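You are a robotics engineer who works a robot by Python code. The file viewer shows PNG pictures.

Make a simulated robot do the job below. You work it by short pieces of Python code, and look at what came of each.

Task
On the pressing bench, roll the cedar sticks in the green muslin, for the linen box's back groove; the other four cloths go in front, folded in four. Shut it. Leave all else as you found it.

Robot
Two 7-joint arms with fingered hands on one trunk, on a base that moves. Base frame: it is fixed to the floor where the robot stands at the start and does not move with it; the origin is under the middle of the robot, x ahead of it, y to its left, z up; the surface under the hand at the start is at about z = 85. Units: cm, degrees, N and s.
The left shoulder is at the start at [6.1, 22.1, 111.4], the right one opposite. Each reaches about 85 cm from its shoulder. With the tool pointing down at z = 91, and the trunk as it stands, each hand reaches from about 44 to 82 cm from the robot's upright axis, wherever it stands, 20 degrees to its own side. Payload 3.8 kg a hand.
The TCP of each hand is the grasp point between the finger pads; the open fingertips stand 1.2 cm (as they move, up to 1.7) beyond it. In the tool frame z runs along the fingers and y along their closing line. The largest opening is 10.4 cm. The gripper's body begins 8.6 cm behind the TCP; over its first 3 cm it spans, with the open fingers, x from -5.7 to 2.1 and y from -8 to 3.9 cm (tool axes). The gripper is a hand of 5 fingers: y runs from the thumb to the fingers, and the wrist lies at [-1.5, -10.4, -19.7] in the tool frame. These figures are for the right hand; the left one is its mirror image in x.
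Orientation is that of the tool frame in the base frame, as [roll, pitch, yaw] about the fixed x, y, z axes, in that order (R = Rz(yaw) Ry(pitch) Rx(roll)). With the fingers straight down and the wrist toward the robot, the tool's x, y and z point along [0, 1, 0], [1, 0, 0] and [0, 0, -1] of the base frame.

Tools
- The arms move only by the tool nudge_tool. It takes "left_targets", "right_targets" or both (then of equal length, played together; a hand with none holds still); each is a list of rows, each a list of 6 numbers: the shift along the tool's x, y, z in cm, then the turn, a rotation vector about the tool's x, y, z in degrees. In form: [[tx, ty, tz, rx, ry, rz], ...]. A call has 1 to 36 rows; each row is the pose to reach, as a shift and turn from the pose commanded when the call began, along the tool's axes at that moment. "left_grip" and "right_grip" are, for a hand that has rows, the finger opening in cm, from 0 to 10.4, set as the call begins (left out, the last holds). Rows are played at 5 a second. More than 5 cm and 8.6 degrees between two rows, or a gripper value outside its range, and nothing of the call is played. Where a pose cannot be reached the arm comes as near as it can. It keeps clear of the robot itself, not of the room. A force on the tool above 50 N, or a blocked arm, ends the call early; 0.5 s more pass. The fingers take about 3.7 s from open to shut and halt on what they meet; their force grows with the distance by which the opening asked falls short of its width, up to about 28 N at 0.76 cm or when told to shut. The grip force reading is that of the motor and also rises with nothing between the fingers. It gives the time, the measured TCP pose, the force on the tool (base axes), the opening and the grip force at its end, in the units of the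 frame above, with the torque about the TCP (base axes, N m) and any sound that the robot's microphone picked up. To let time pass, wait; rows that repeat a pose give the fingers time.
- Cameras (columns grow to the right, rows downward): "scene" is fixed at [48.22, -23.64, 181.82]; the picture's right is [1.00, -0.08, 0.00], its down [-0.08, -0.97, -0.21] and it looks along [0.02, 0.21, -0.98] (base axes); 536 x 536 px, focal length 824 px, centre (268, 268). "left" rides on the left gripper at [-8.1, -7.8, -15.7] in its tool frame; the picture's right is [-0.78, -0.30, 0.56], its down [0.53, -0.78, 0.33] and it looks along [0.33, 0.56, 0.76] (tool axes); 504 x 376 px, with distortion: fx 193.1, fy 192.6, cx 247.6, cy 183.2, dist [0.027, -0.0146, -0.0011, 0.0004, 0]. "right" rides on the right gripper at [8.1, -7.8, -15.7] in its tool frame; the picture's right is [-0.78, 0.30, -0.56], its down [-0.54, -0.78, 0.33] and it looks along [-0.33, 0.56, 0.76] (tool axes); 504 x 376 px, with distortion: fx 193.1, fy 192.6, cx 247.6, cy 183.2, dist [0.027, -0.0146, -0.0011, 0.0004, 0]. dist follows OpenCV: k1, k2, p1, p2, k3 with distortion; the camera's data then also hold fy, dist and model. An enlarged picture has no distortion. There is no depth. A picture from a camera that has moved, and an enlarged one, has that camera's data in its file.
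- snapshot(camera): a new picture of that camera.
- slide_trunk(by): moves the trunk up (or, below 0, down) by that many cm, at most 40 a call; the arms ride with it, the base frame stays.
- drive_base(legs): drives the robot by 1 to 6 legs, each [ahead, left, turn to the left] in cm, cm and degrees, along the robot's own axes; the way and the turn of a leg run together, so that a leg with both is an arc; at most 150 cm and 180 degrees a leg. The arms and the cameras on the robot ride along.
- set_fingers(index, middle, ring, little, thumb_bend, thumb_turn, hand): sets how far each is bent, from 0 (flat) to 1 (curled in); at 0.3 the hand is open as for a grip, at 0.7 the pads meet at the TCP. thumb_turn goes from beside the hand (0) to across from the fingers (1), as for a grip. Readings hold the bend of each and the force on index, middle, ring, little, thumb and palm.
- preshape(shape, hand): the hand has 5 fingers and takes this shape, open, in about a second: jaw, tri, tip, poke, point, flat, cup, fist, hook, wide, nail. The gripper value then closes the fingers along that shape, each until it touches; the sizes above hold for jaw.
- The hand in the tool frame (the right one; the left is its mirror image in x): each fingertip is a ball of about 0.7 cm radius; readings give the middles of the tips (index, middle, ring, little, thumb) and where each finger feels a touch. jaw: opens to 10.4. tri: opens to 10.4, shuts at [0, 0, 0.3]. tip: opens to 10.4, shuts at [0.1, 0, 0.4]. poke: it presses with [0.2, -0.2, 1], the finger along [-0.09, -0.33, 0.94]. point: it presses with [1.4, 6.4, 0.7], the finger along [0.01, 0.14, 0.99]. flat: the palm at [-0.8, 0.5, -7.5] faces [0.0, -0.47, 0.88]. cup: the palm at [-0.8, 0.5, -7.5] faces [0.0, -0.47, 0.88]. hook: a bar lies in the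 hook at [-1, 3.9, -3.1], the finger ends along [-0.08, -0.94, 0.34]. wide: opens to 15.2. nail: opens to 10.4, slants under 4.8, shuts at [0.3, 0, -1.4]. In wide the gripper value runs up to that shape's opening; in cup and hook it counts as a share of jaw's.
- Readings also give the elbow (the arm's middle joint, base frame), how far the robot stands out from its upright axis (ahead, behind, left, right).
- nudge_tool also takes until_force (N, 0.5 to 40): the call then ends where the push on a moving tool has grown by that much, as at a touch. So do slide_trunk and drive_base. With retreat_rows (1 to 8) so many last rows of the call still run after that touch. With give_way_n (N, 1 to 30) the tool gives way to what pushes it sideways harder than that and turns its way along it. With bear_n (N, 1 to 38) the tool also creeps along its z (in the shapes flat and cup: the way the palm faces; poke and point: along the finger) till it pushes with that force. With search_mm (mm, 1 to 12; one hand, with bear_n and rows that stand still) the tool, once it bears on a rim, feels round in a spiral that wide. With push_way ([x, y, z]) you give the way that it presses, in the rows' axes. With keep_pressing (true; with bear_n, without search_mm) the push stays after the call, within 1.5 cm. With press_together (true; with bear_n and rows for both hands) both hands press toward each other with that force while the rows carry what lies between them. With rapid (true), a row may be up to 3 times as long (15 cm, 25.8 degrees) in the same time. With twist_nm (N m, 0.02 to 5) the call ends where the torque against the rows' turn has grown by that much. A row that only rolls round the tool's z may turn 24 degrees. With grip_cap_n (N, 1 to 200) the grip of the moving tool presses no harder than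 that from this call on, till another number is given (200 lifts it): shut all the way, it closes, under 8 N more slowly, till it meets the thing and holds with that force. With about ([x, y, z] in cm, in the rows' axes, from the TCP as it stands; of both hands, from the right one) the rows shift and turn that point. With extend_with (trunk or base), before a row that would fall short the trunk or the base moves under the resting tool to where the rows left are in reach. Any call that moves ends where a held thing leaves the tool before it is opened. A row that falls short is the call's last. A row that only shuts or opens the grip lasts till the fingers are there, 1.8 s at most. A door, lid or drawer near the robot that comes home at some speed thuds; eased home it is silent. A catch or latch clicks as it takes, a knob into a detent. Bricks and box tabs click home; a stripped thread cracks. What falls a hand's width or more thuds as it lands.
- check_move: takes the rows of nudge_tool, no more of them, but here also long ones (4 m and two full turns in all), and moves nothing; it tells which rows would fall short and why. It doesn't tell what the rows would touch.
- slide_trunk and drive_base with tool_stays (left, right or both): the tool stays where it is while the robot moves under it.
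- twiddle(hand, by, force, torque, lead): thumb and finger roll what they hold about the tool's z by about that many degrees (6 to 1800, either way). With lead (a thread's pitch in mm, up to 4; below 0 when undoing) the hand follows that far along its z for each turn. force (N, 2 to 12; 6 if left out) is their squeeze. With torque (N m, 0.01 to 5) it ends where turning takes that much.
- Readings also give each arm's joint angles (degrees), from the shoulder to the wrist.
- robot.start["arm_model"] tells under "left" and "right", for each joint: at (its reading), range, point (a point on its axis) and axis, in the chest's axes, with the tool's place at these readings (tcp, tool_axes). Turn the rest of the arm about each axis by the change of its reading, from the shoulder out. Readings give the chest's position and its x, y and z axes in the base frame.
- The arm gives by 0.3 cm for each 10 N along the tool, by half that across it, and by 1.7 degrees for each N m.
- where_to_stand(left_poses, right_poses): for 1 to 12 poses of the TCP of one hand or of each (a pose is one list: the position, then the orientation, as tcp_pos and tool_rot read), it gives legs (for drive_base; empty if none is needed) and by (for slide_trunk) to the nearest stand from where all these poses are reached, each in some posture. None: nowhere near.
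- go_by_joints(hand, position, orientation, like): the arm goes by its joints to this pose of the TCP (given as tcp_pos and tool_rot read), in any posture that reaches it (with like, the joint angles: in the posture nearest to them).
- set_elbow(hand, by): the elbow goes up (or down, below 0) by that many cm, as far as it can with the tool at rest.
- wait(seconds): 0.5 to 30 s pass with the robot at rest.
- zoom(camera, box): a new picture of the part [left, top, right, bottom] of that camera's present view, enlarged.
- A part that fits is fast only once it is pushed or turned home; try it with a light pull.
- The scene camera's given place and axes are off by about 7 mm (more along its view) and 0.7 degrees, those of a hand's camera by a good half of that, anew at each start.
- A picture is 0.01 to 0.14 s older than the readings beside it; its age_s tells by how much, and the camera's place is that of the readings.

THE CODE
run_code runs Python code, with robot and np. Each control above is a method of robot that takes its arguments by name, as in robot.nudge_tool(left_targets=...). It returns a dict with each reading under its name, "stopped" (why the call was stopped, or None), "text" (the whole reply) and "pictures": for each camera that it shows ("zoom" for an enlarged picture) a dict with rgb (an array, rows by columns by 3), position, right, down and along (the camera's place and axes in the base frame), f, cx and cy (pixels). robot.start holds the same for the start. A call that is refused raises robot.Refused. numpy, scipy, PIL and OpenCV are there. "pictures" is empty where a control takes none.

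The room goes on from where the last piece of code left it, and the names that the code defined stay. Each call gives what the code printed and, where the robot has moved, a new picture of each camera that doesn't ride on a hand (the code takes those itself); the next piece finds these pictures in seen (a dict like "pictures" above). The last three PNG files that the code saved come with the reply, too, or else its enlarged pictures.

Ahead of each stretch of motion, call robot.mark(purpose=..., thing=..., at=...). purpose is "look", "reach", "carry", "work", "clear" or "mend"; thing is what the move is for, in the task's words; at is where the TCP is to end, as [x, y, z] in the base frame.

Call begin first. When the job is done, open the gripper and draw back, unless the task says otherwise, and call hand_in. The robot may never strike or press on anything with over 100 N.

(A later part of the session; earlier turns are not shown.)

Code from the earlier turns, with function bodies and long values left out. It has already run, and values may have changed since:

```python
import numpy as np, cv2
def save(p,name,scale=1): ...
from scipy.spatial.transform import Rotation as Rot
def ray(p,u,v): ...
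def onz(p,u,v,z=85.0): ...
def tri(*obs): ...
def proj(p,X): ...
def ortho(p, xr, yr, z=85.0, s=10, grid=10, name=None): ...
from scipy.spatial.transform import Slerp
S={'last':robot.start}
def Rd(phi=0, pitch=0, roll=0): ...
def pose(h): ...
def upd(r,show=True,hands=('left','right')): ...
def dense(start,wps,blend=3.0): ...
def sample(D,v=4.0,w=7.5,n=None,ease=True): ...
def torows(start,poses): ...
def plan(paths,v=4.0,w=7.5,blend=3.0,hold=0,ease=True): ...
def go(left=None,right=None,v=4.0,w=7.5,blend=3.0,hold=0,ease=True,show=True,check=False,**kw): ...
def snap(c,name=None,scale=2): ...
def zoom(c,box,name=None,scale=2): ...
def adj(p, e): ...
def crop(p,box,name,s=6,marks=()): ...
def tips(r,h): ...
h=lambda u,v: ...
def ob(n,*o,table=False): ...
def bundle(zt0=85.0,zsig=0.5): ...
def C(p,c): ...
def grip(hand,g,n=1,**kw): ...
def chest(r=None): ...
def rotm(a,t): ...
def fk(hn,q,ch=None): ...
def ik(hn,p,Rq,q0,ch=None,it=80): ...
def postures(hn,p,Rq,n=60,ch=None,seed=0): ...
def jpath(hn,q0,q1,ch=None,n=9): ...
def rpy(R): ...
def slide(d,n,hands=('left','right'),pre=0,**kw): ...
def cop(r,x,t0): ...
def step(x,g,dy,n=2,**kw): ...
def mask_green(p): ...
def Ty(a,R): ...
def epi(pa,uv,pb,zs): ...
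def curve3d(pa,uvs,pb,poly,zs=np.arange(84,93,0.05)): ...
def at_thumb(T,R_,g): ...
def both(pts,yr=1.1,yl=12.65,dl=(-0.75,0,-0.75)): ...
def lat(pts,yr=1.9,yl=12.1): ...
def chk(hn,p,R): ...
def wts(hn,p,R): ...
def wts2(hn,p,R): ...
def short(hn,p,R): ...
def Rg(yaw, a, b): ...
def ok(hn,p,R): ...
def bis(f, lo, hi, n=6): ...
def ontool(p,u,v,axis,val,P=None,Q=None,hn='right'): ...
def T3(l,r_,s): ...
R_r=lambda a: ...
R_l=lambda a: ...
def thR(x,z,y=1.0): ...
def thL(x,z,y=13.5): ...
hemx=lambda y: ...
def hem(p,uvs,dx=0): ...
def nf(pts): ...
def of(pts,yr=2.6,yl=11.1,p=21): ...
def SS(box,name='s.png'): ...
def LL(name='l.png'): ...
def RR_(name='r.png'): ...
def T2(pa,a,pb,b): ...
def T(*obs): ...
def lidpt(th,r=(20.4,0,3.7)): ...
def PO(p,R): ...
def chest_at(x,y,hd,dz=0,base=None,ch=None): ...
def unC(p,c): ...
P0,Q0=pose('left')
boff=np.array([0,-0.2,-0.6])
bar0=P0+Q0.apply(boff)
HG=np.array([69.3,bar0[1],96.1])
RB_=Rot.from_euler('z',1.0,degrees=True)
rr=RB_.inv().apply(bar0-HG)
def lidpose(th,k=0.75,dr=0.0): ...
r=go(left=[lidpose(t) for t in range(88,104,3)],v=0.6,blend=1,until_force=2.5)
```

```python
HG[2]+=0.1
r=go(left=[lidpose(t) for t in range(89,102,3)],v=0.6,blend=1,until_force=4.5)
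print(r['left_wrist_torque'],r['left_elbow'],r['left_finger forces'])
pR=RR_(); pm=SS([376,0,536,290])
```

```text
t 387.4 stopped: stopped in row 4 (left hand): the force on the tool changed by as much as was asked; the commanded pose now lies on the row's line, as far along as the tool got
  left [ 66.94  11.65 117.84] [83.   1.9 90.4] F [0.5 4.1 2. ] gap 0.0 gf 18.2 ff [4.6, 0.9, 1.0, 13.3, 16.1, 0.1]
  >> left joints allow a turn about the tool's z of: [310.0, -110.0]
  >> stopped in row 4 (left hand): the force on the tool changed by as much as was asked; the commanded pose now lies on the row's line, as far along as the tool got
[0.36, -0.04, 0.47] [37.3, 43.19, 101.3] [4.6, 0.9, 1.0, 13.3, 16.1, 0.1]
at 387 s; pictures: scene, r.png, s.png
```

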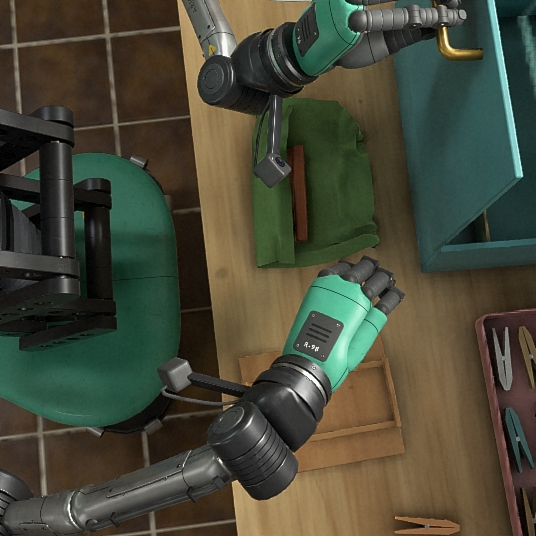

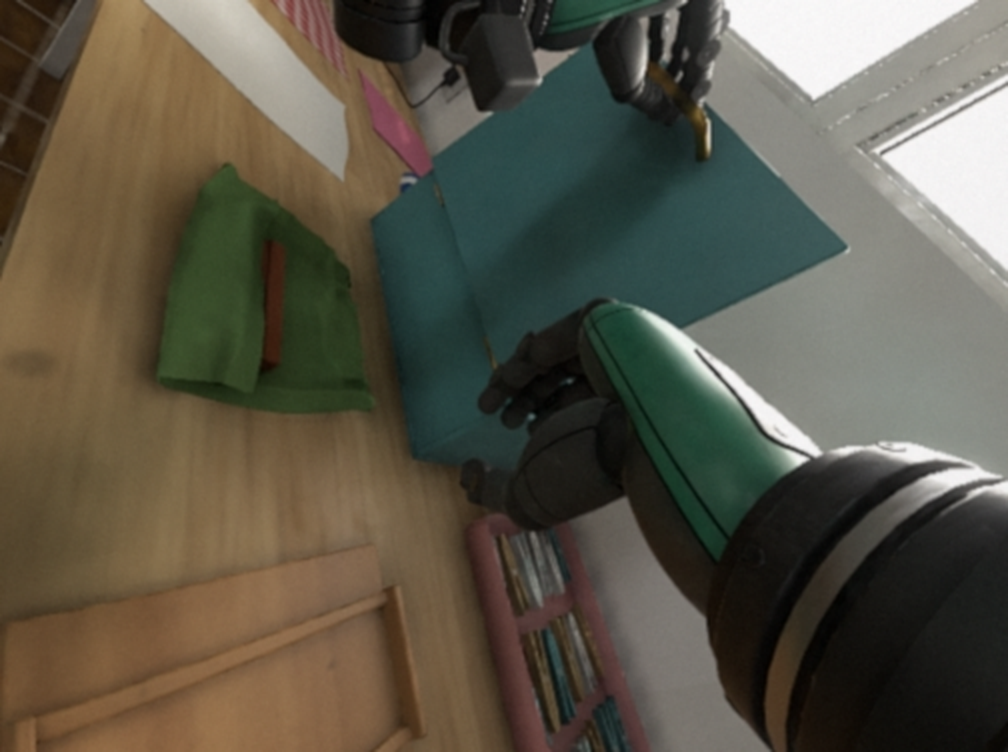

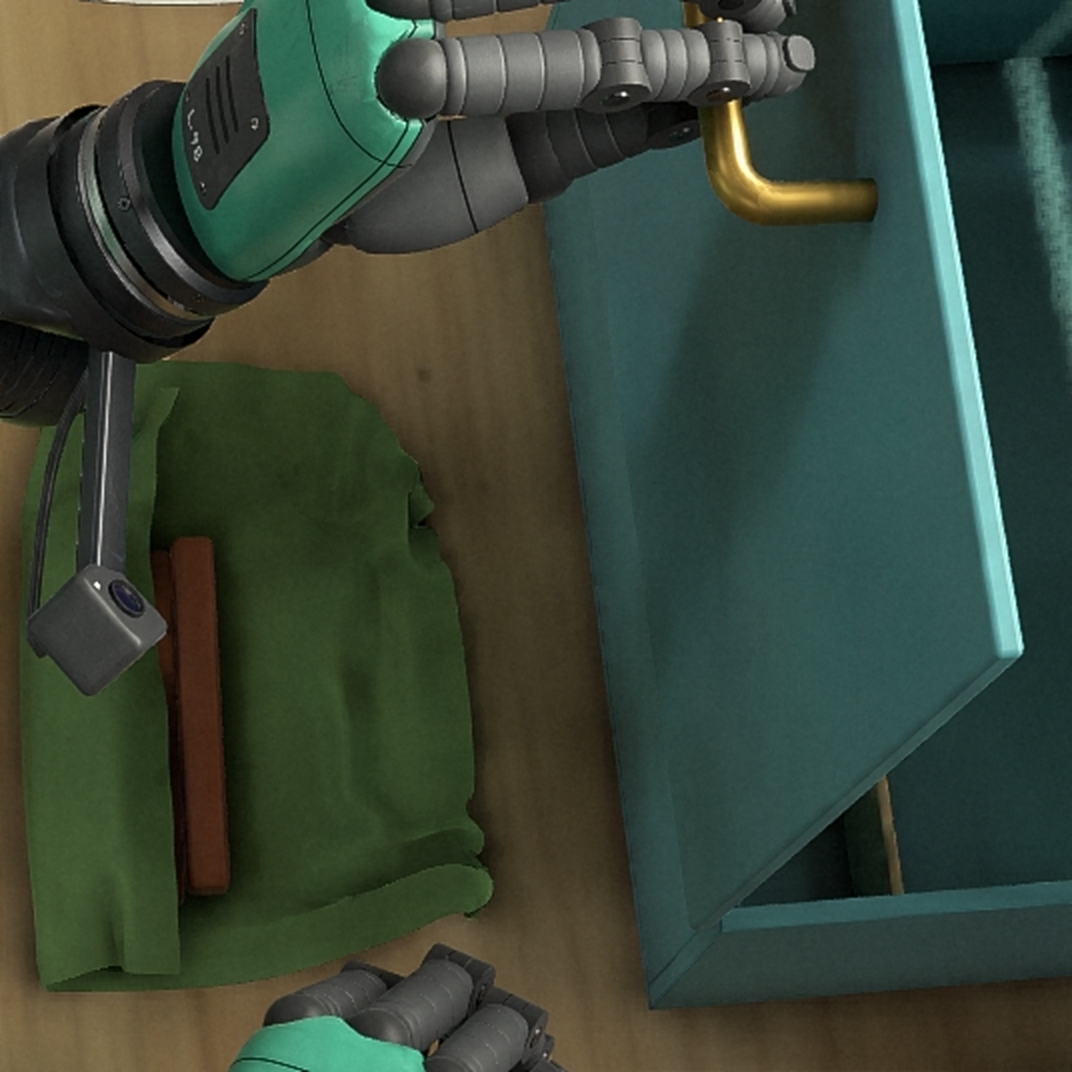

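```python
HG[1]+=0.2
r=go(left=[lidpose(t) for t in range(92,102,3)],v=0.6,blend=1,until_force=8)
print(r['left_wrist_torque'],r['left_elbow'],r['left_finger forces'])
pR=RR_(); pm=SS([376,0,536,290])
```

```text
t 390.0 stopped: None
  left [ 62.3   11.64 116.95] [74.3  2.9 89.4] F [0.7 5.5 7.6] gap 0.0 gf 17.6 ff [8.1, 2.0, 1.9, 11.3, 14.6, 0.0]
  >> left joints allow a turn about the tool's z of: [270.0, -110.0]
[0.28, -0.04, 0.42] [36.08, 43.71, 100.19] [8.1, 2.0, 1.9, 11.3, 14.6, 0.0]
at 390 s; pictures: scene, r.png, s.png
```

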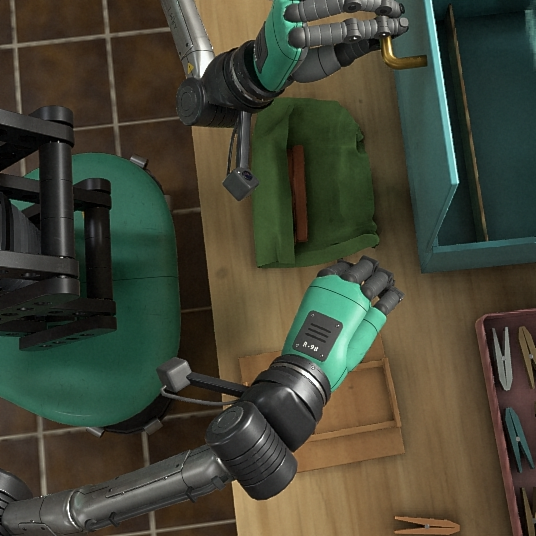

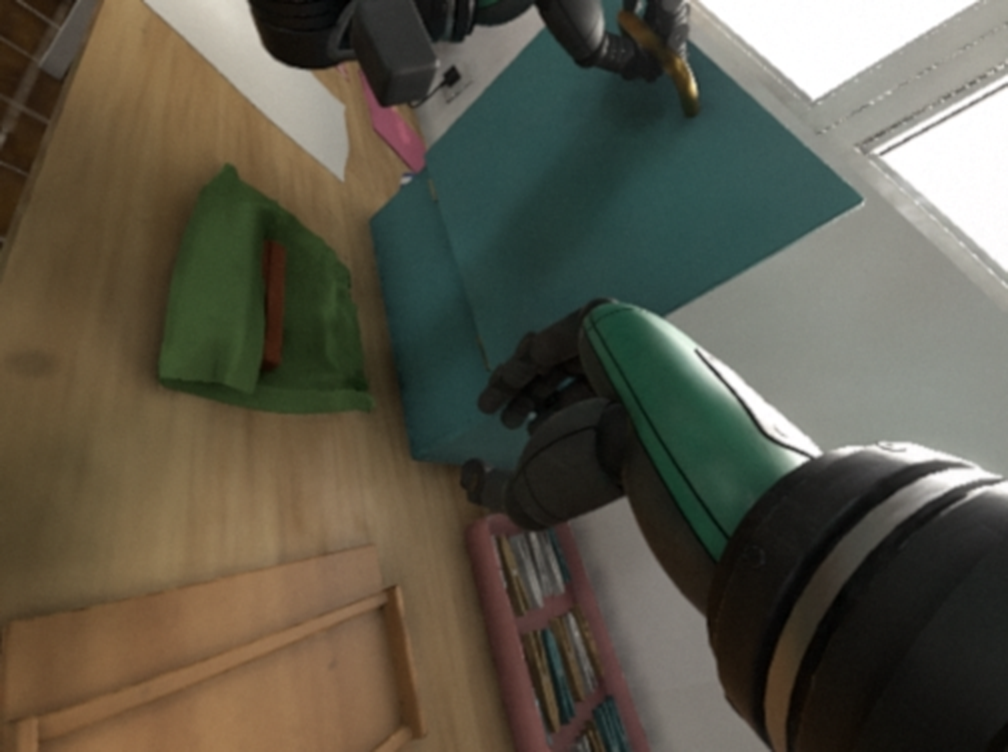

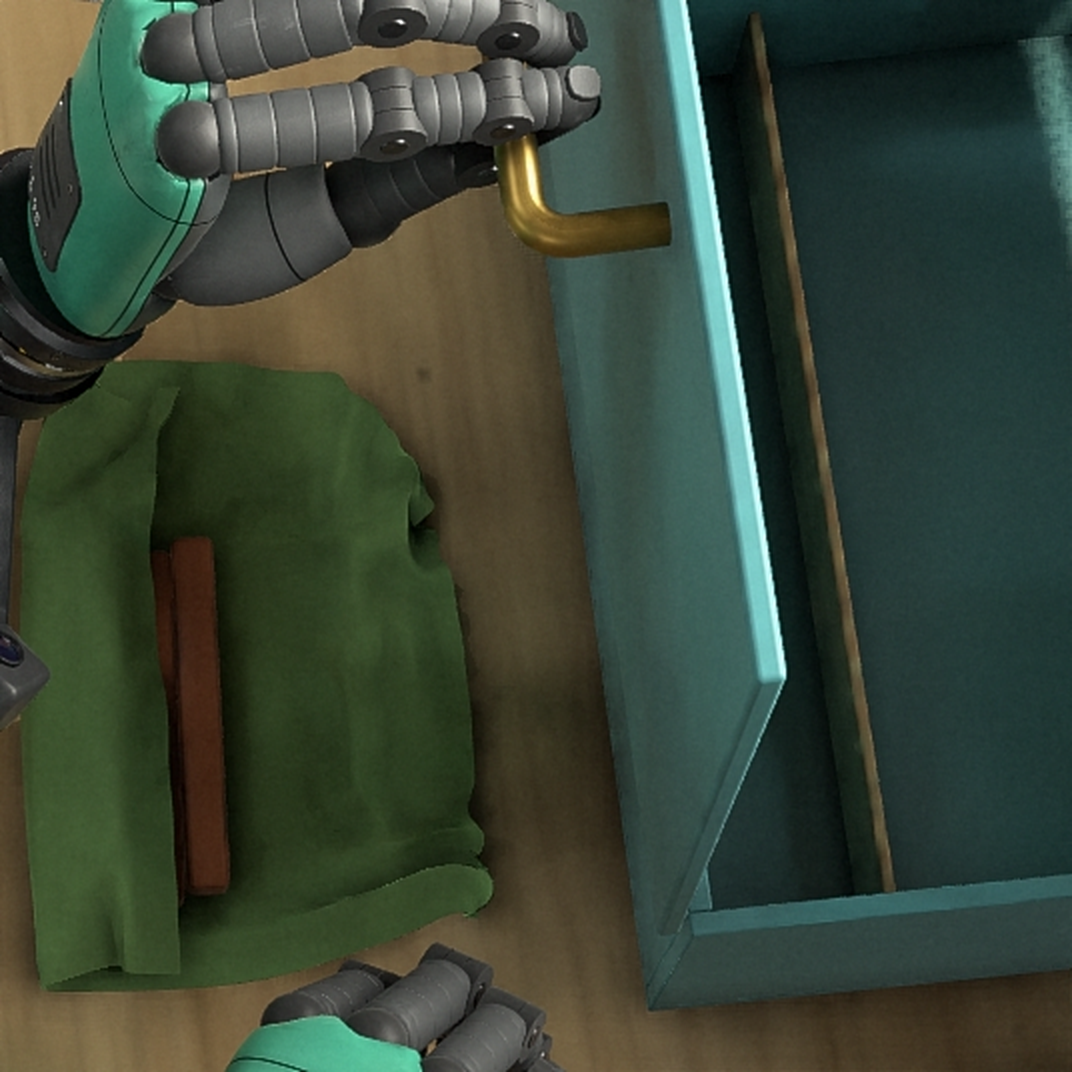

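```python
HG[1]+=0.15; HG[2]+=0.15
r=go(left=[lidpose(t) for t in (99,97.5)],v=0.35,blend=1)
print(r['left_wrist_torque'],r['left_elbow'],r['left_finger forces'])
pm=SS([376,0,536,290])
```

```text
t 391.4 stopped: None
  left [ 63.58  11.64 117.14] [77.   2.1 89.6] F [0.8 4.6 5.5] gap 0.0 gf 17.7 ff [7.9, 1.6, 1.6, 7.3, 12.8, 0.1]
  >> left joints allow a turn about the tool's z of: [280.0, -120.0]
[0.14, 0.02, 0.32] [36.21, 43.79, 100.39] [7.9, 1.6, 1.6, 7.3, 12.8, 0.1]
at 391 s; pictures: scene, s.png
```

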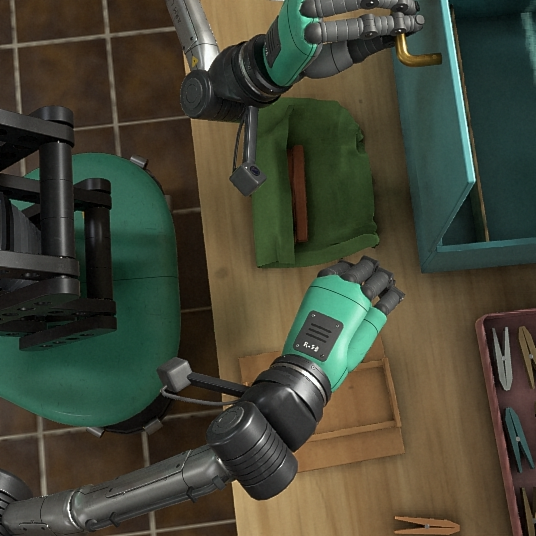

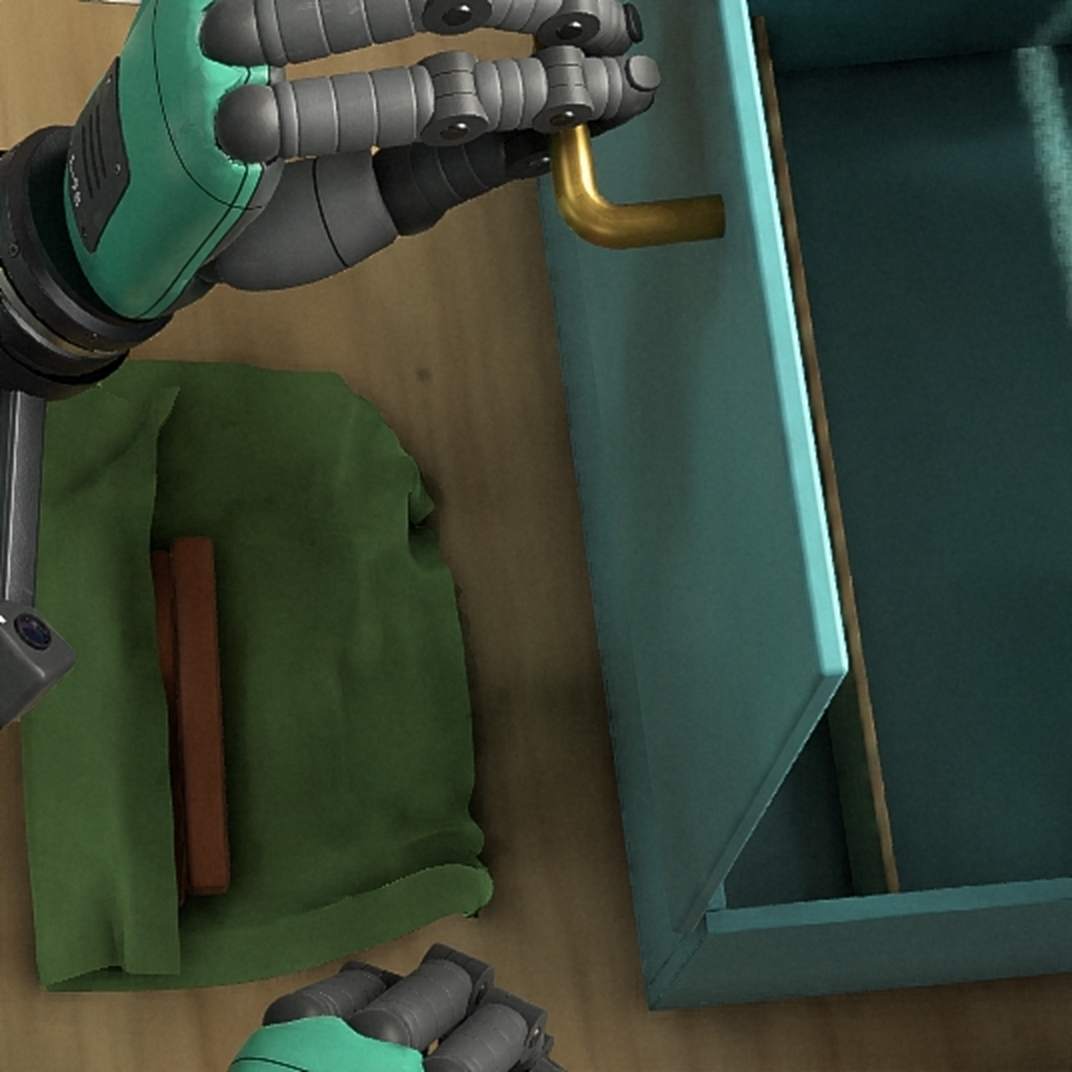

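```python
HG[1]+=0.15; HG[2]+=0.15
r=go(left=[lidpose(t) for t in (96.3,95.2)],v=0.3,blend=1)
print(r['left_wrist_torque'],r['left_elbow'],r['left_finger forces'])
pm=SS([376,0,536,290])
```

```text
t 392.8 stopped: None
  left [ 64.52  11.68 117.39] [79.   1.9 90. ] F [1.9 1.9 1. ] gap 0.0 gf 18.3 ff [8.2, 1.3, 2.5, 4.8, 13.2, 0.2]
  >> left joints allow a turn about the tool's z of: [290.0, -120.0]
[0.1, 0.02, 0.19] [36.58, 43.8, 100.78] [8.2, 1.3, 2.5, 4.8, 13.2, 0.2]
at 393 s; pictures: scene, s.png
```

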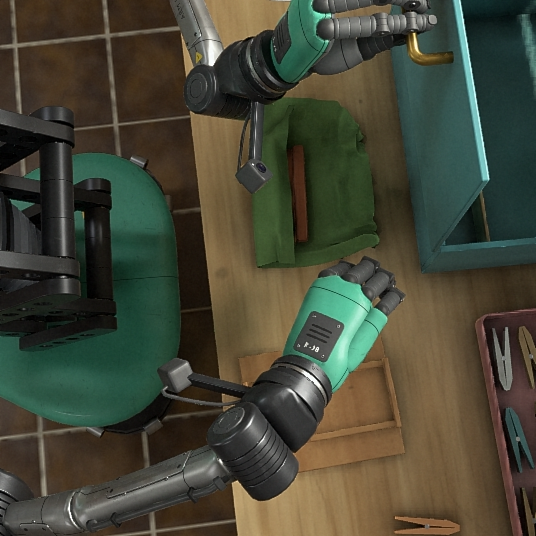

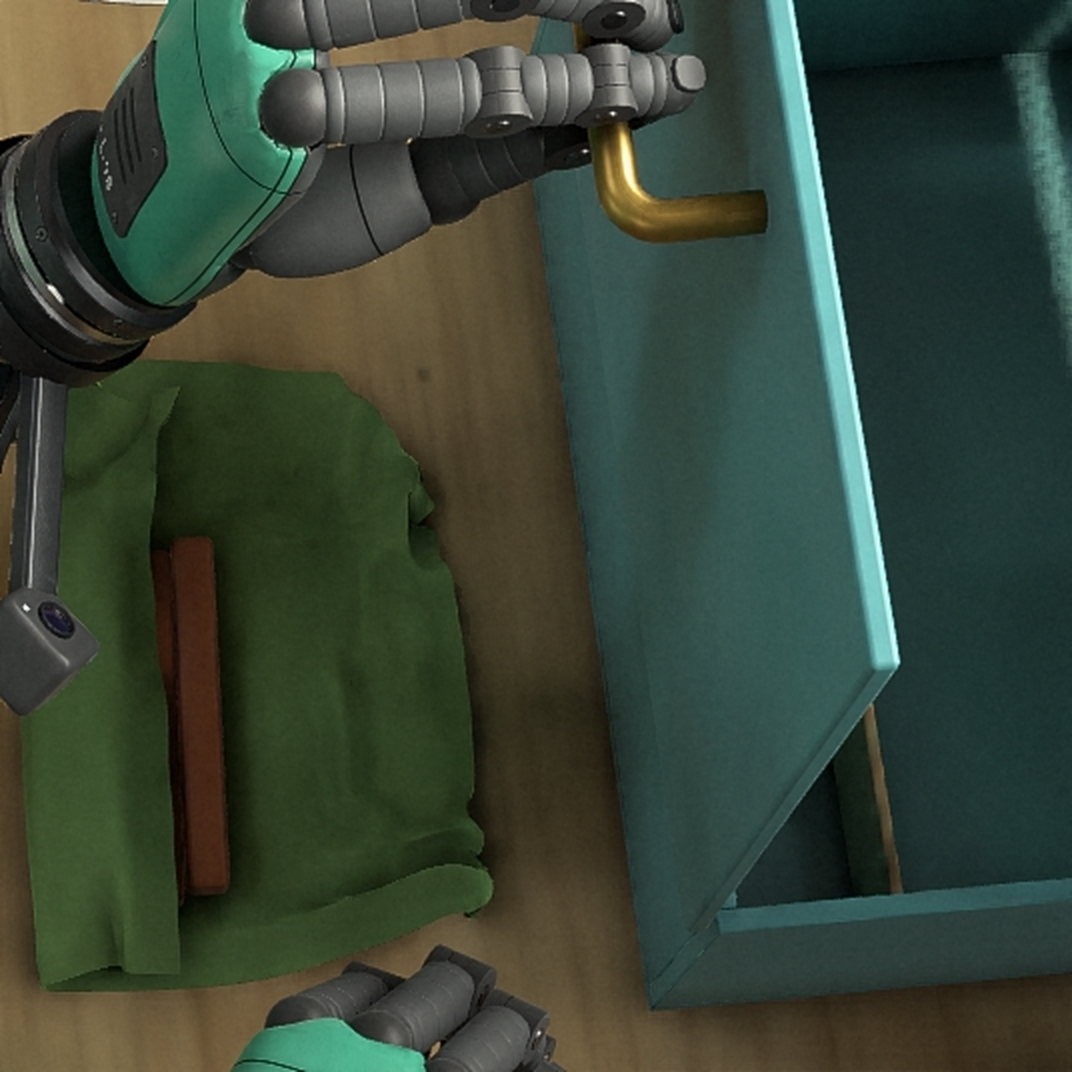

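```python
def O(p,u,v,z): return onz(p,u/2,v/2,z).round(2)
print('foot',O(pm,650,1008,85.15),O(pm,1070,974,85.15),O(pm,532,50,85.15))
for z in (95.6,96.1): print('rim',z,O(pm,720,932,z),O(pm,1070,902,z),O(pm,737,908,z),O(pm,1070,880,z))
print('floor left',O(pm,808,72,85.75),O(pm,1070,45,85.75))
print('divider foot',O(pm,850,895,85.75),O(pm,835,765,85.75))
for z in (88,89,90,91): print('div top',z,O(pm,892,893,z),O(pm,864,705,z),O(pm,902,893,z))
for z in (119,120): print('lid corner',O(pm,876,670,z),O(pm,900,664,z),O(pm,766,0,z))
pR=RR_()
print(T((pm,876,670),(pR,855,225)))
```

```text
foot [69.58 -3.76 85.15] [83.4  -3.68 85.15] [69.61 30.57 85.15]
rim 95.6 [69.55 -3.8  95.6 ] [79.89 -3.68 95.6 ] [70.14 -3.12 95.6 ] [79.99 -3.03 95.6 ]
rim 96.1 [69.43 -3.92 96.1 ] [79.7 -3.8 96.1] [70.01 -3.24 96.1 ] [79.8  -3.15 96.1 ]
floor left [78.95 28.72 85.75] [88.21 29.09 85.75]
divider foot [76.41 -0.64 85.75] [76.51  3.78 85.75]
div top 88 [77.09 -1.21 88.  ] [77.05  5.07 88.  ] [77.4  -1.23 88.  ]
div top 89 [76.77 -1.45 89.  ] [76.74  4.76 89.  ] [77.09 -1.47 89.  ]
div top 90 [76.46 -1.69 90.  ] [76.43  4.46 90.  ] [76.77 -1.71 90.  ]
div top 91 [76.15 -1.92 91.  ] [76.12  4.15 91.  ] [76.46 -1.95 91.  ]
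lid corner [ 67.79  -3.64 119.  ] [ 68.32  -3.54 119.  ] [ 67.48  12.42 119.  ]
lid corner [ 67.47  -3.96 120.  ] [ 68.    -3.86 120.  ] [ 67.17  11.85 120.  ]
(array([ 67.53,  -3.8 , 119.73]), [0.07, 0.07])
at 393 s; pictures: r.png
```

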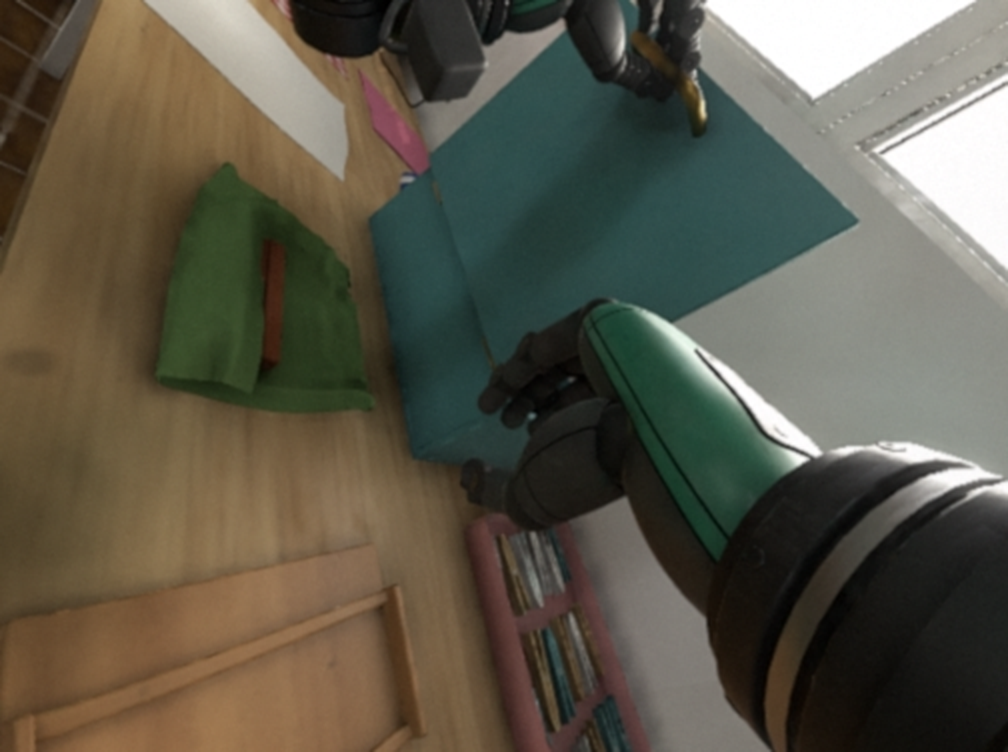

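```python
robot.mark(purpose='clear',thing="linen box's lid handle",at=[53,26,97])
grip('left',3.4,5)
P,Q=pose('left'); zt=Q.apply([0,0,1])
RLs=Ty(10,Rd(-55,15))
wl=[(P-3.5*zt,Q),([56,19,109],Slerp([0,1],Rot.concatenate([Q,RLs]))(0.45)),([54,26,97],RLs)]
r=go(left=wl,check=True)
if 'every row' in r['text']:
    r=go(left=wl,v=2.5)
    pL=LL(); pm=SS([235,85,395,285])
```

```text
t 395.0 stopped: None
  left [ 64.37  11.58 117.43] [79.   2.1 89.8] F [ 0.3 -0.5  0.3] gap 3.44 gf 0.0 ff [0.0, 0.1, 0.1, 0.1, 0.0, 0.0]
  >> left joints allow a turn about the tool's z of: [290.0, -120.0]
15 rows: left hand would fall short: row 7, 8, 9, 10, 11, 12, 13, 14, 15 (row 7: joint 4 at its end (1 is at the shoulder); short by 1.4 cm and 5.0 degrees; another posture of the arm reaches the last pose; with extend_with the robot looks for a place from which the rows are in reach)
left fingertips at the last pose, as now bent (base frame): [[54.8, 23.7, 97.5], [56.2, 24.6, 97.6], [57.5, 25.7, 98.2], [58.4, 26.6, 99.6], [52.8, 27.9, 95.8]]
at 395 s; pictures: scene
```

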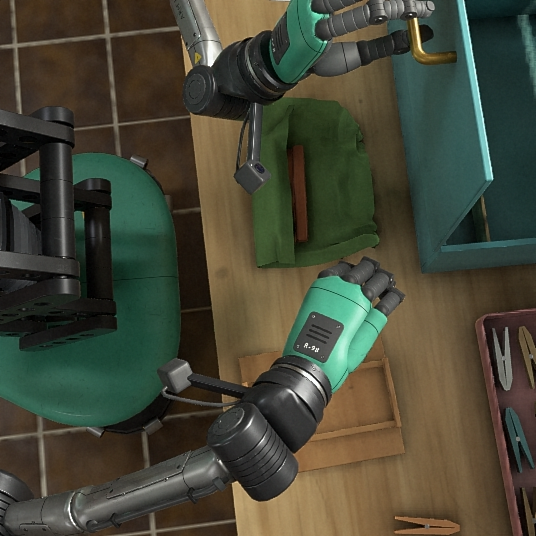

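```python
r=upd(robot.drive_base(legs=[[-10,0,0]]))
print(r['robot x, y, heading'])
P,Q=pose('left')
RLs=Ty(10,Rd(-55,15))
wl=[([54,19,107],Slerp([0,1],Rot.concatenate([Q,RLs]))(0.5)),([54,26,97],RLs)]
r=go(left=wl,check=True)
if 'every row' in r['text']:
    r=go(left=wl,v=2.5)
    pL=LL(); pm=SS([235,85,395,285])
```

```text
t 396.8 stopped: None
  left [ 54.54  11.63 117.34] [79.   2.1 89.9] F [ 0.4 -0.4  0.3] gap 3.42 gf 0.0 ff [0.0, 0.0, 0.0, 0.1, 0.0, 0.0]
  right [49.37 -8.99 98.86] [155.   17.  148.5] F [0.2 0.2 0.3] gap 2.46 gf 0.0 ff [0.0, 0.0, 0.0, 0.1, 0.1, 0.0]
[2.34, 11.26, 0.2]
14 rows: every row is in reach
left fingertips at the last pose, as now bent (base frame): [[54.7, 23.7, 97.6], [56.1, 24.7, 97.7], [57.4, 25.7, 98.3], [58.3, 26.7, 99.7], [52.8, 27.9, 95.9]]
t 400.4 stopped: None
  left [53.98 26.03 97.08] [159.5  -8.3  35.6] F [ 0.3 -0.2  0.5] gap 3.42 gf 0.0 ff [0.0, 0.2, 0.0, 0.0, 0.0, 0.0]
  >> left joints allow a turn about the tool's z of: [0.0, 0.0]
at 400 s; pictures: scene, l.png, s.png
```

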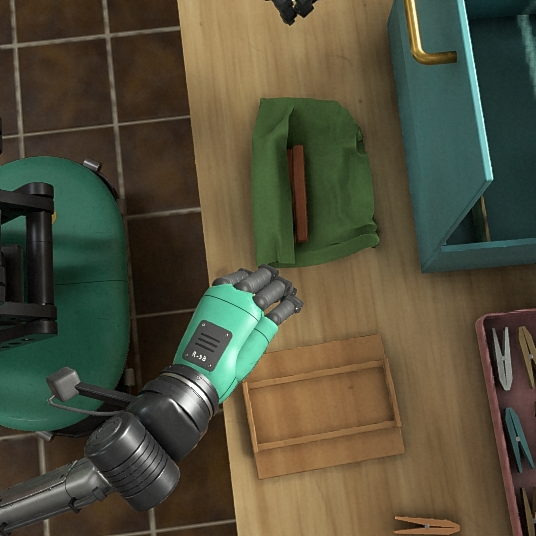

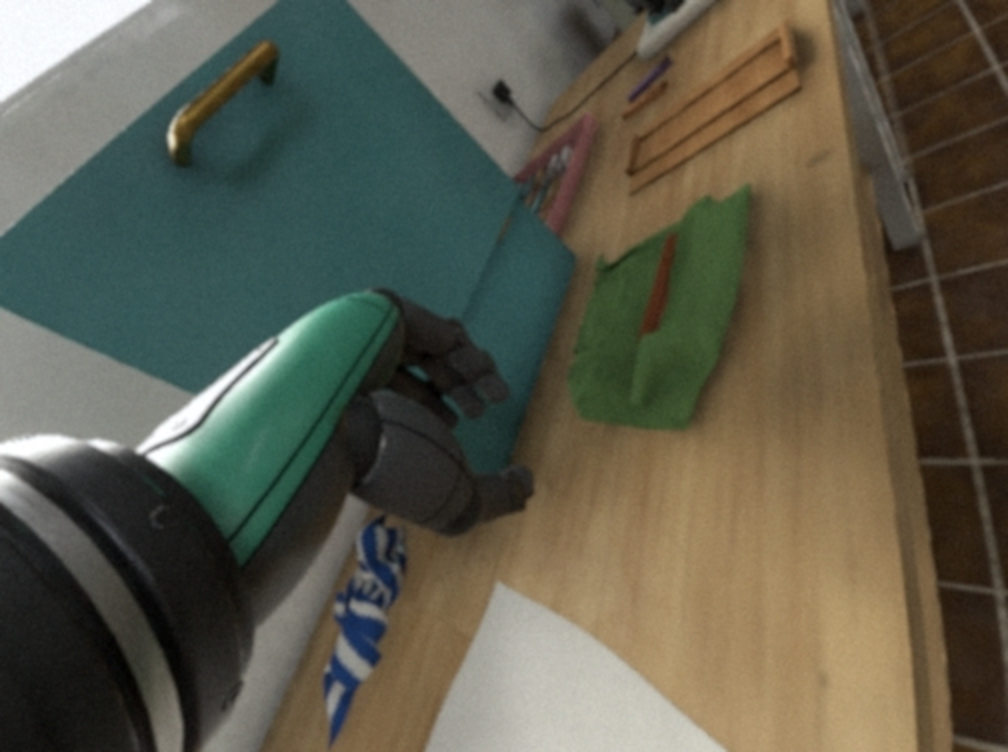

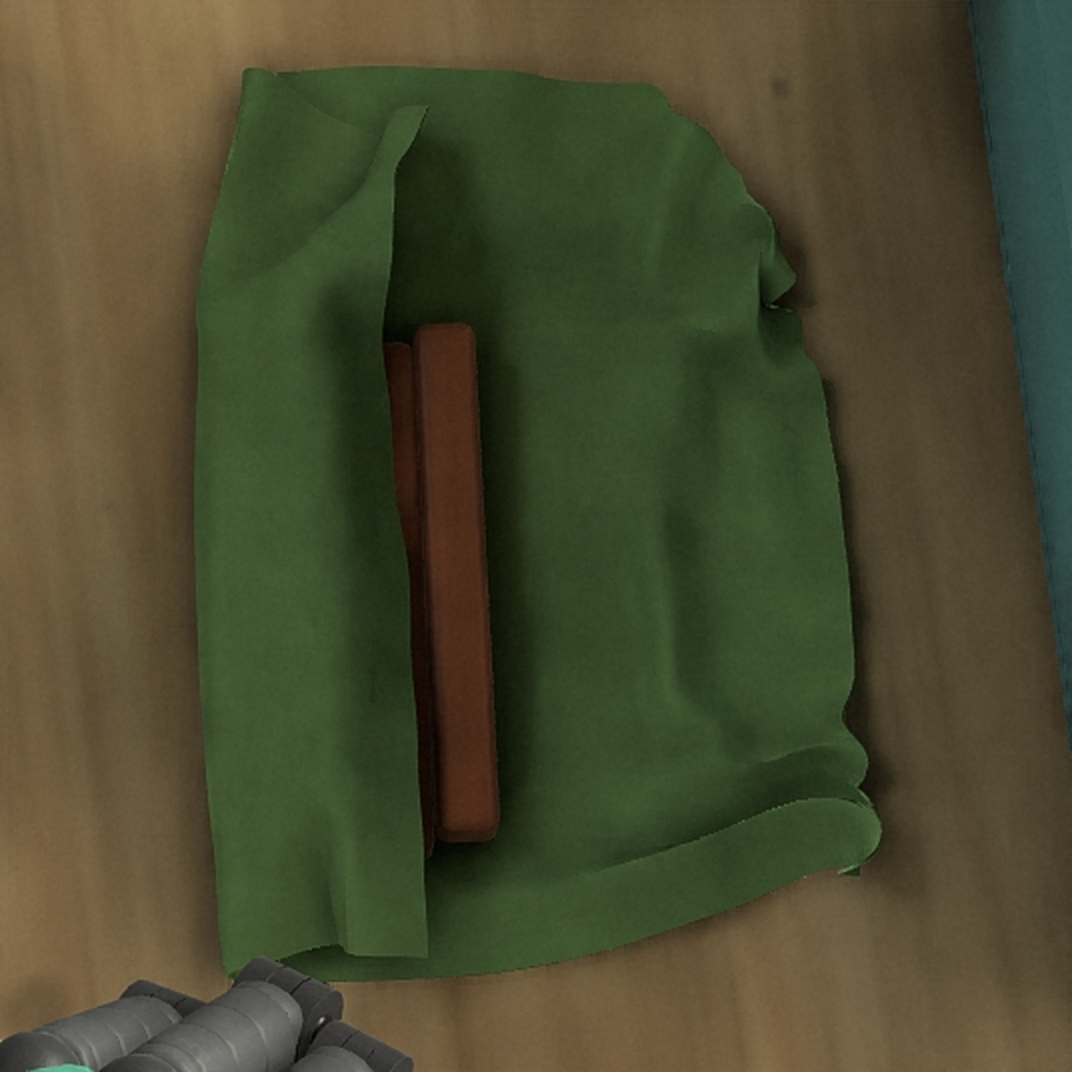

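```python
zt_=86.6
Bl=O(pm,444,325,zt_); Br=O(pm,468,829,zt_)
print('B',Bl,Br,np.linalg.norm(Bl-Br),np.degrees(np.arctan2(Bl[1]-Br[1],Bl[0]-Br[0])))
print('B width',O(pm,416,345,zt_),O(pm,475,345,zt_),'A end',O(pm,400,343,zt_),O(pm,432,848,zt_))
print('hem',O(pm,385,345,87.3),O(pm,410,600,87.3),O(pm,427,850,87.3),'crest',O(pm,330,550,88.2),'fold',O(pm,196,550,86.3),O(pm,212,850,86.3))
print('far hem',O(pm,822,380,85.4),O(pm,850,600,85.4),O(pm,880,830,85.4),O(pm,660,88,85.4),'edges',O(pm,450,68,85.3),O(pm,450,975,85.3))
print('corners',T((pm,428,957),(pL,708,198)),T((pm,428,106),(pL,636,402)))
RW=Ty(8,Rd(89,0))
for p in ([56.2,7,92],[56.2,7,86],[54.8,7,87.4]): print(short('right',p,RW))
print(S['last']['left_joint angles'],S['last']['right_joint angles'])
```

```text
B [56.06 12.88 86.6 ] [55.55  1.03 86.6 ] 11.860969606233718 87.53562650046824
B width [55.38 12.45 86.6 ] [56.72 12.35 86.6 ] A end [55.02 12.52 86.6 ] [54.71  0.66 86.6 ]
hem [54.63 12.23 87.3 ] [54.67  6.2  87.3 ] [54.55  0.44 87.3 ] crest [52.94  7.2  88.2 ] fold [50.03  8.05 86.3 ] [49.86  1.06 86.3 ]
far hem [64.72 11.36 85.4 ] [64.79  6.04 85.4 ] [64.88  0.61 85.4 ] [61.71 18.82 85.4 ] edges [56.86 19.73 85.3 ] [54.95 -1.96 85.3 ]
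corners (array([53.51, -1.93, 85.65]), [1.01, 1.01]) (array([55.8 , 18.33, 85.58]), [0.54, 0.54])
OK
OK
OK
[116.5, 65.6, -125.9, 114.1, 104.5, -13.8, -24.7] [7.8, 34.8, 10.3, 123.5, 76.4, -70.0, -50.0]
at 400 s; pictures: scene
```

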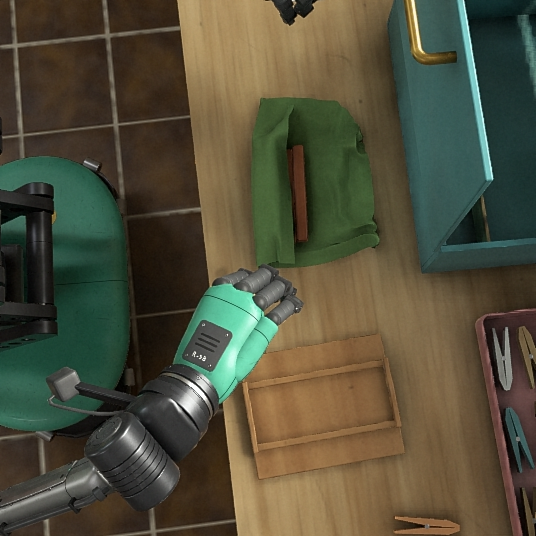

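```python
robot.mark(purpose='reach',thing='outer cedar stick',at=[55.9,6.9,86.4])
r=upd(robot.preshape(shape='wide',hand='right'),True,('right',))
RW=Ty(8,Rd(85,0))
wr=[([56.0,6.9,92.5],RW)]
r=go(right=wr,v=2.5,right_grip=13.6,hold=1)
print(np.array(r['right_fingertips'])); print(tips(r,'right'))
pR=RR_(); pL=LL(); pm=SS([235,85,395,285])
```

```text
t 401.3 stopped: None
  right [49.28 -8.98 98.92] [154.8  17.  148.5] F [0.  0.3 0.3] gap 14.84 gf 0.0 ff [0.0, 0.1, 0.0, 0.1, 0.0, 0.0]
t 404.3 stopped: None
  right [55.93  6.89 92.54] [179.4   8.  174.8] F [0.  0.3 0.2] gap 13.55 gf 0.1 ff [0.1, 0.0, 0.0, 0.0, 0.0, 0.1]
  >> right joints allow a turn about the tool's z of: [150.0, -130.0]
[[ 0.65  7.46 -0.76]
 [-1.13  7.59 -0.58]
 [-2.71  7.7  -0.99]
 [-4.41  7.09 -3.11]
 [-0.02 -7.65 -0.86]]
[[55.85 14.38 93.28]
 [57.64 14.35 93.35]
 [59.15 14.32 93.98]
 [60.48 13.56 96.31]
 [55.15 -0.73 93.32]]
at 404 s; pictures: scene, r.png, l.png, s.png
```

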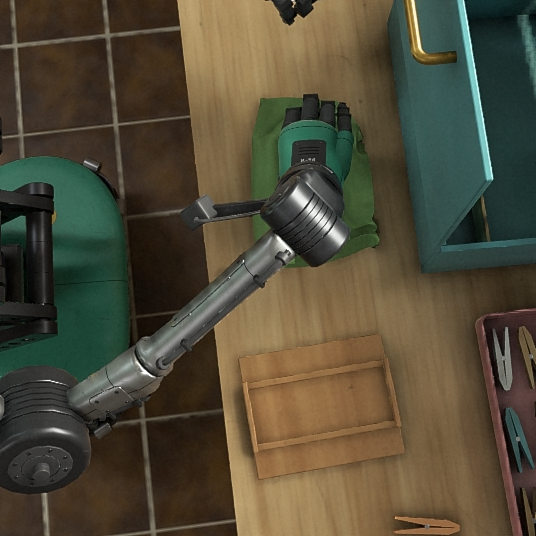

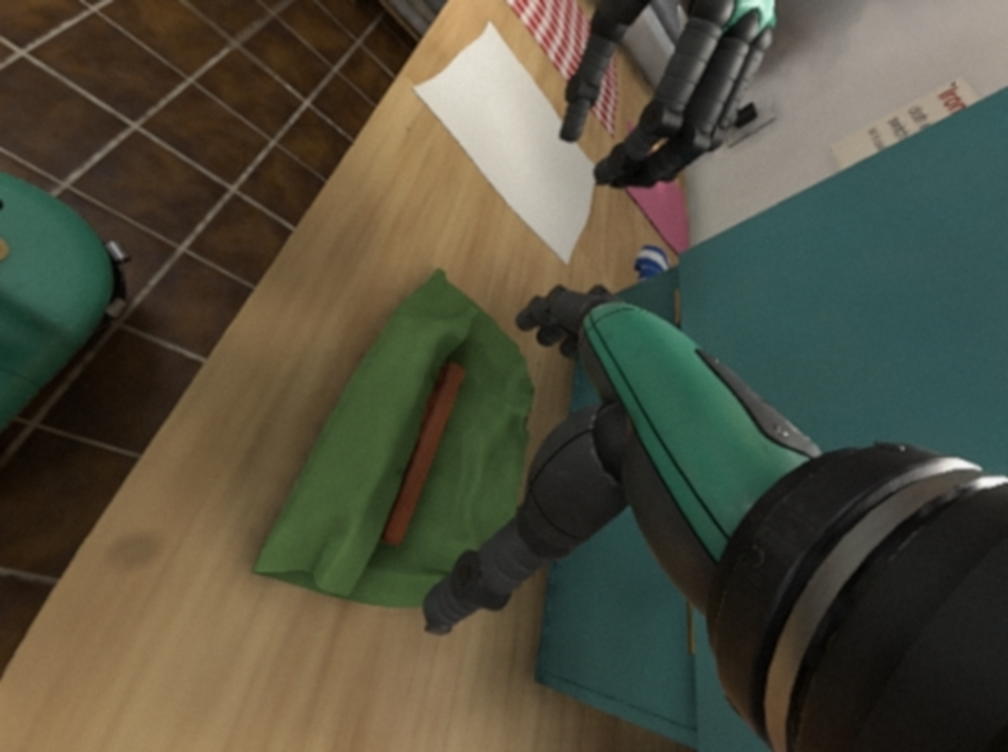

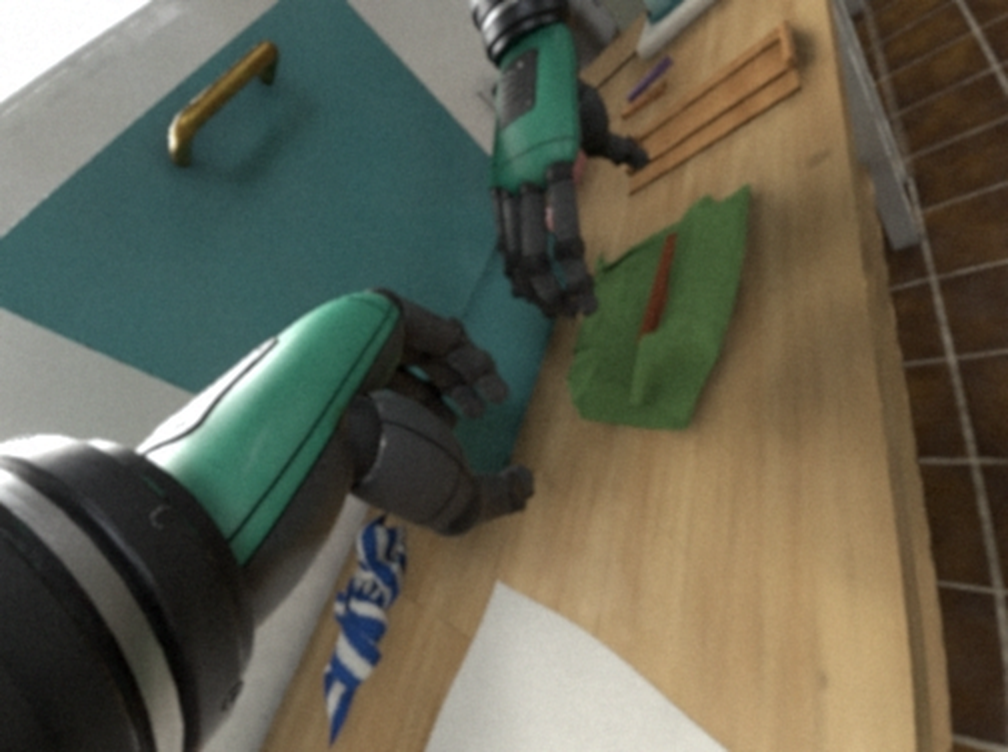

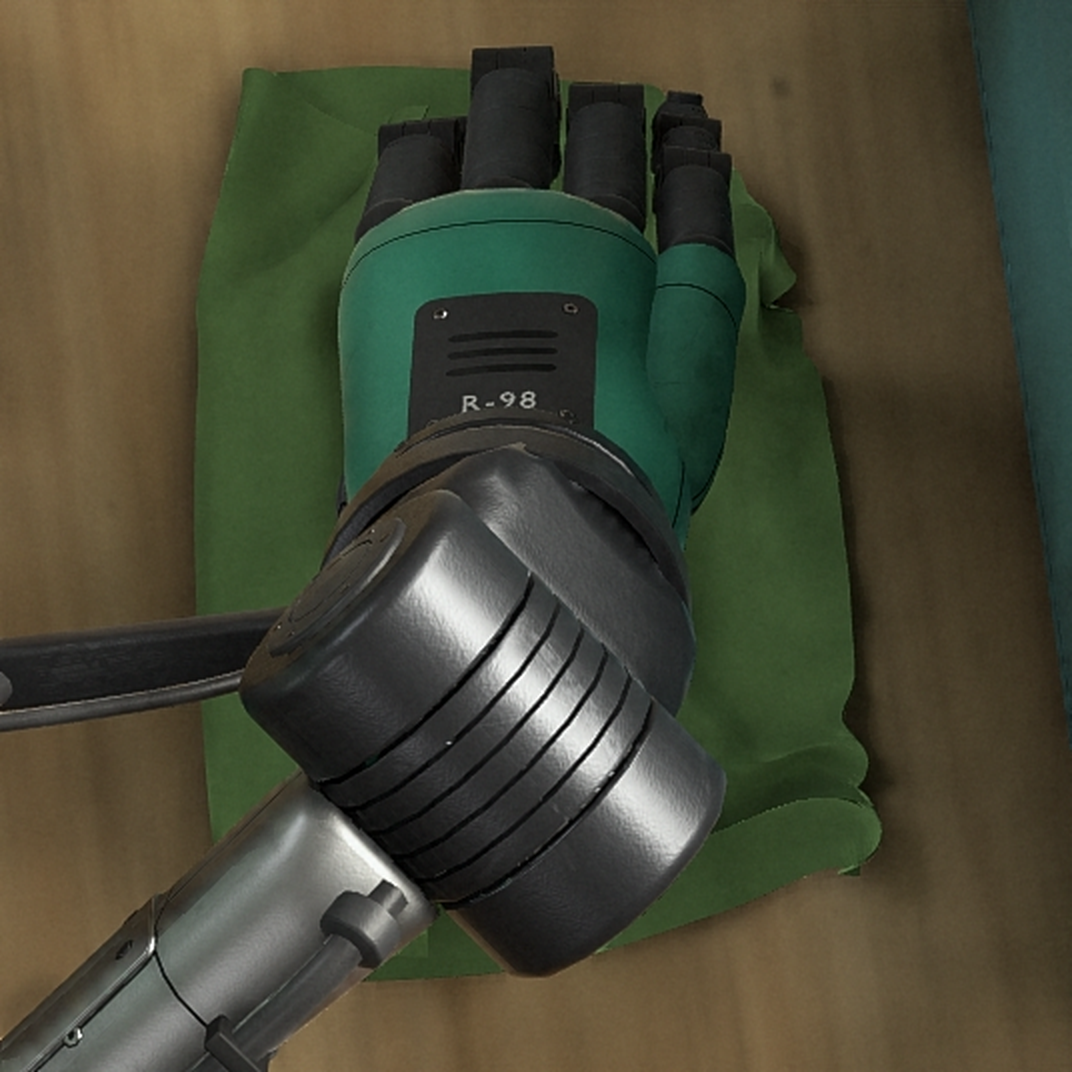

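```python
zr=C(zoom('right',[150,130,330,330],'zr.png'),'right')
tp=tips(r,'right')
for nm,p in (('cor',zr),('raw',unC(zr,'right'))):
    print(nm,[np.round(np.array(proj(p,x))*2) for x in (tp[0],tp[4],Bl,Br)])
P,Q=pose('right')
print(Q.inv().apply(unC(zr,'right')['position']-P))
```

```text
cor [array([589., 109.]), array([422., 670.]), array([455., 208.]), array([320., 553.])]
raw [array([594., 110.]), array([430., 678.]), array([457., 209.]), array([322., 558.])]
[  8.11  -7.76 -15.83]
at 404 s; pictures: zr.png
```

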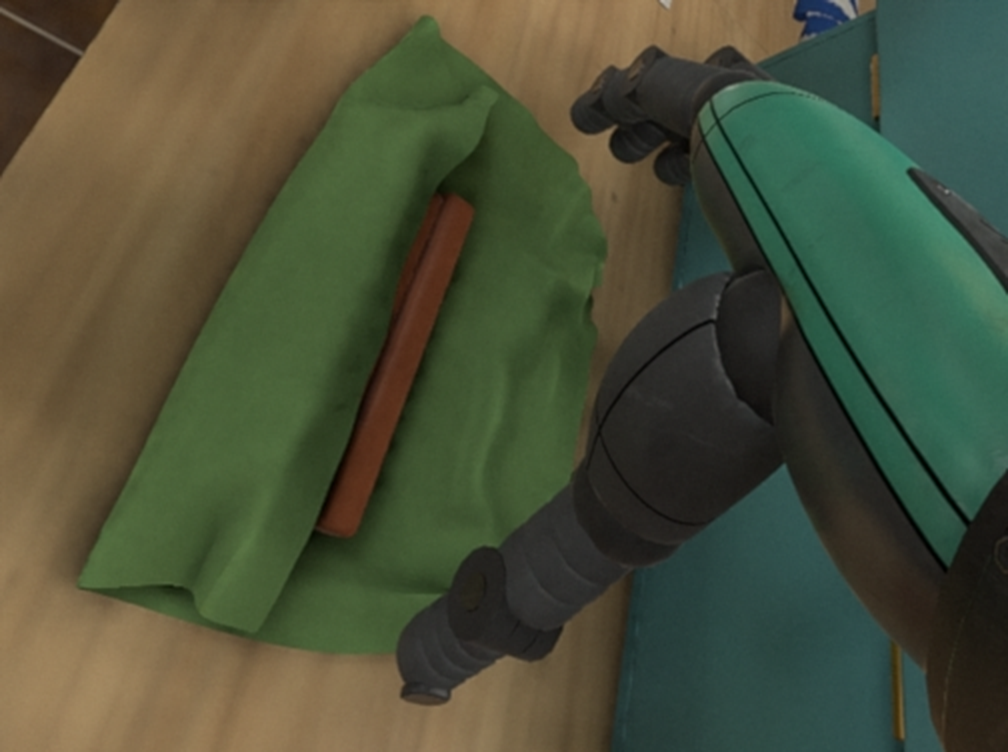

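```python
for z in (86.4,86.7,87.0): 
    a,b=O(zr,459,200,z),O(zr,337,527,z); print(z,a,b,np.linalg.norm(a-b).round(2))
print('fold corner',O(zr,80,585,85.4),O(zr,425,17,85.6),'vs scene',onz(C(seen['scene'],'scene'),256,267,85.4))
# hem: known x from the top view
for uv,xh in (((437,190),54.63),((385,350),54.67),((318,525),54.55),((255,632),54.4)):
    o,d=ray(zr,uv[0]/2,uv[1]/2); print(uv,[(o+d*(xh+dx-o[0])/d[0]).round(2) for dx in (0,0.3)])
```

```text
86.4 [56.22 13.39 86.4 ] [55.9   1.79 86.4 ] 11.6
86.7 [56.06 13.19 86.7 ] [55.75  1.76 86.7 ] 11.43
87.0 [55.9 13.  87. ] [55.59  1.74 87.  ] 11.26
fold corner [50.41 -1.08 85.4 ] [52.49 20.33 85.6 ] vs scene [49.82 -1.6  85.4 ]
(437, 190) [array([54.63, 12.44, 87.64]), array([54.93, 12.83, 87.03])]
(385, 350) [array([54.67,  6.53, 87.96]), array([54.97,  6.73, 87.35])]
(318, 525) [array([54.55,  1.55, 87.97]), array([54.85,  1.6 , 87.35])]
(255, 632) [array([54.4 , -1.09, 86.98]), array([54.7 , -1.12, 86.32])]
at 404 s; pictures: none, as the robot has not moved
```

```python
RW=Ty(8,Rd(86,0))
ft=np.array(r['right_fingertips']); mid=(ft[0]+ft[4])/2
def wpose(c,R=RW,m=mid): return (np.array(c,float)-R.apply(m),R)
r=go(right=[wpose([56.15,7.55,89.5]),wpose([56.15,7.55,86.6])],v=1.2)
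print(tips(r,'right'))
zr=C(zoom('right',[180,130,360,330],'zr.png'),'right'); zl=C(zoom('left',[290,70,400,200],'zl.png'),'left')
```

```text
t 406.0 stopped: None
  right [56.67  7.55 85.81] [179.5   7.9 176.1] F [0.2 0.2 0.2] gap 13.55 gf 0.2 ff [0.0, 0.0, 0.1, 0.0, 0.1, 0.0]
  >> right joints allow a turn about the tool's z of: [130.0, -90.0]
[[56.42 15.04 86.54]
 [58.21 15.05 86.61]
 [59.73 15.05 87.23]
 [61.07 14.33 89.56]
 [56.06 -0.08 86.6 ]]
at 406 s; pictures: scene, zr.png, zl.png
```

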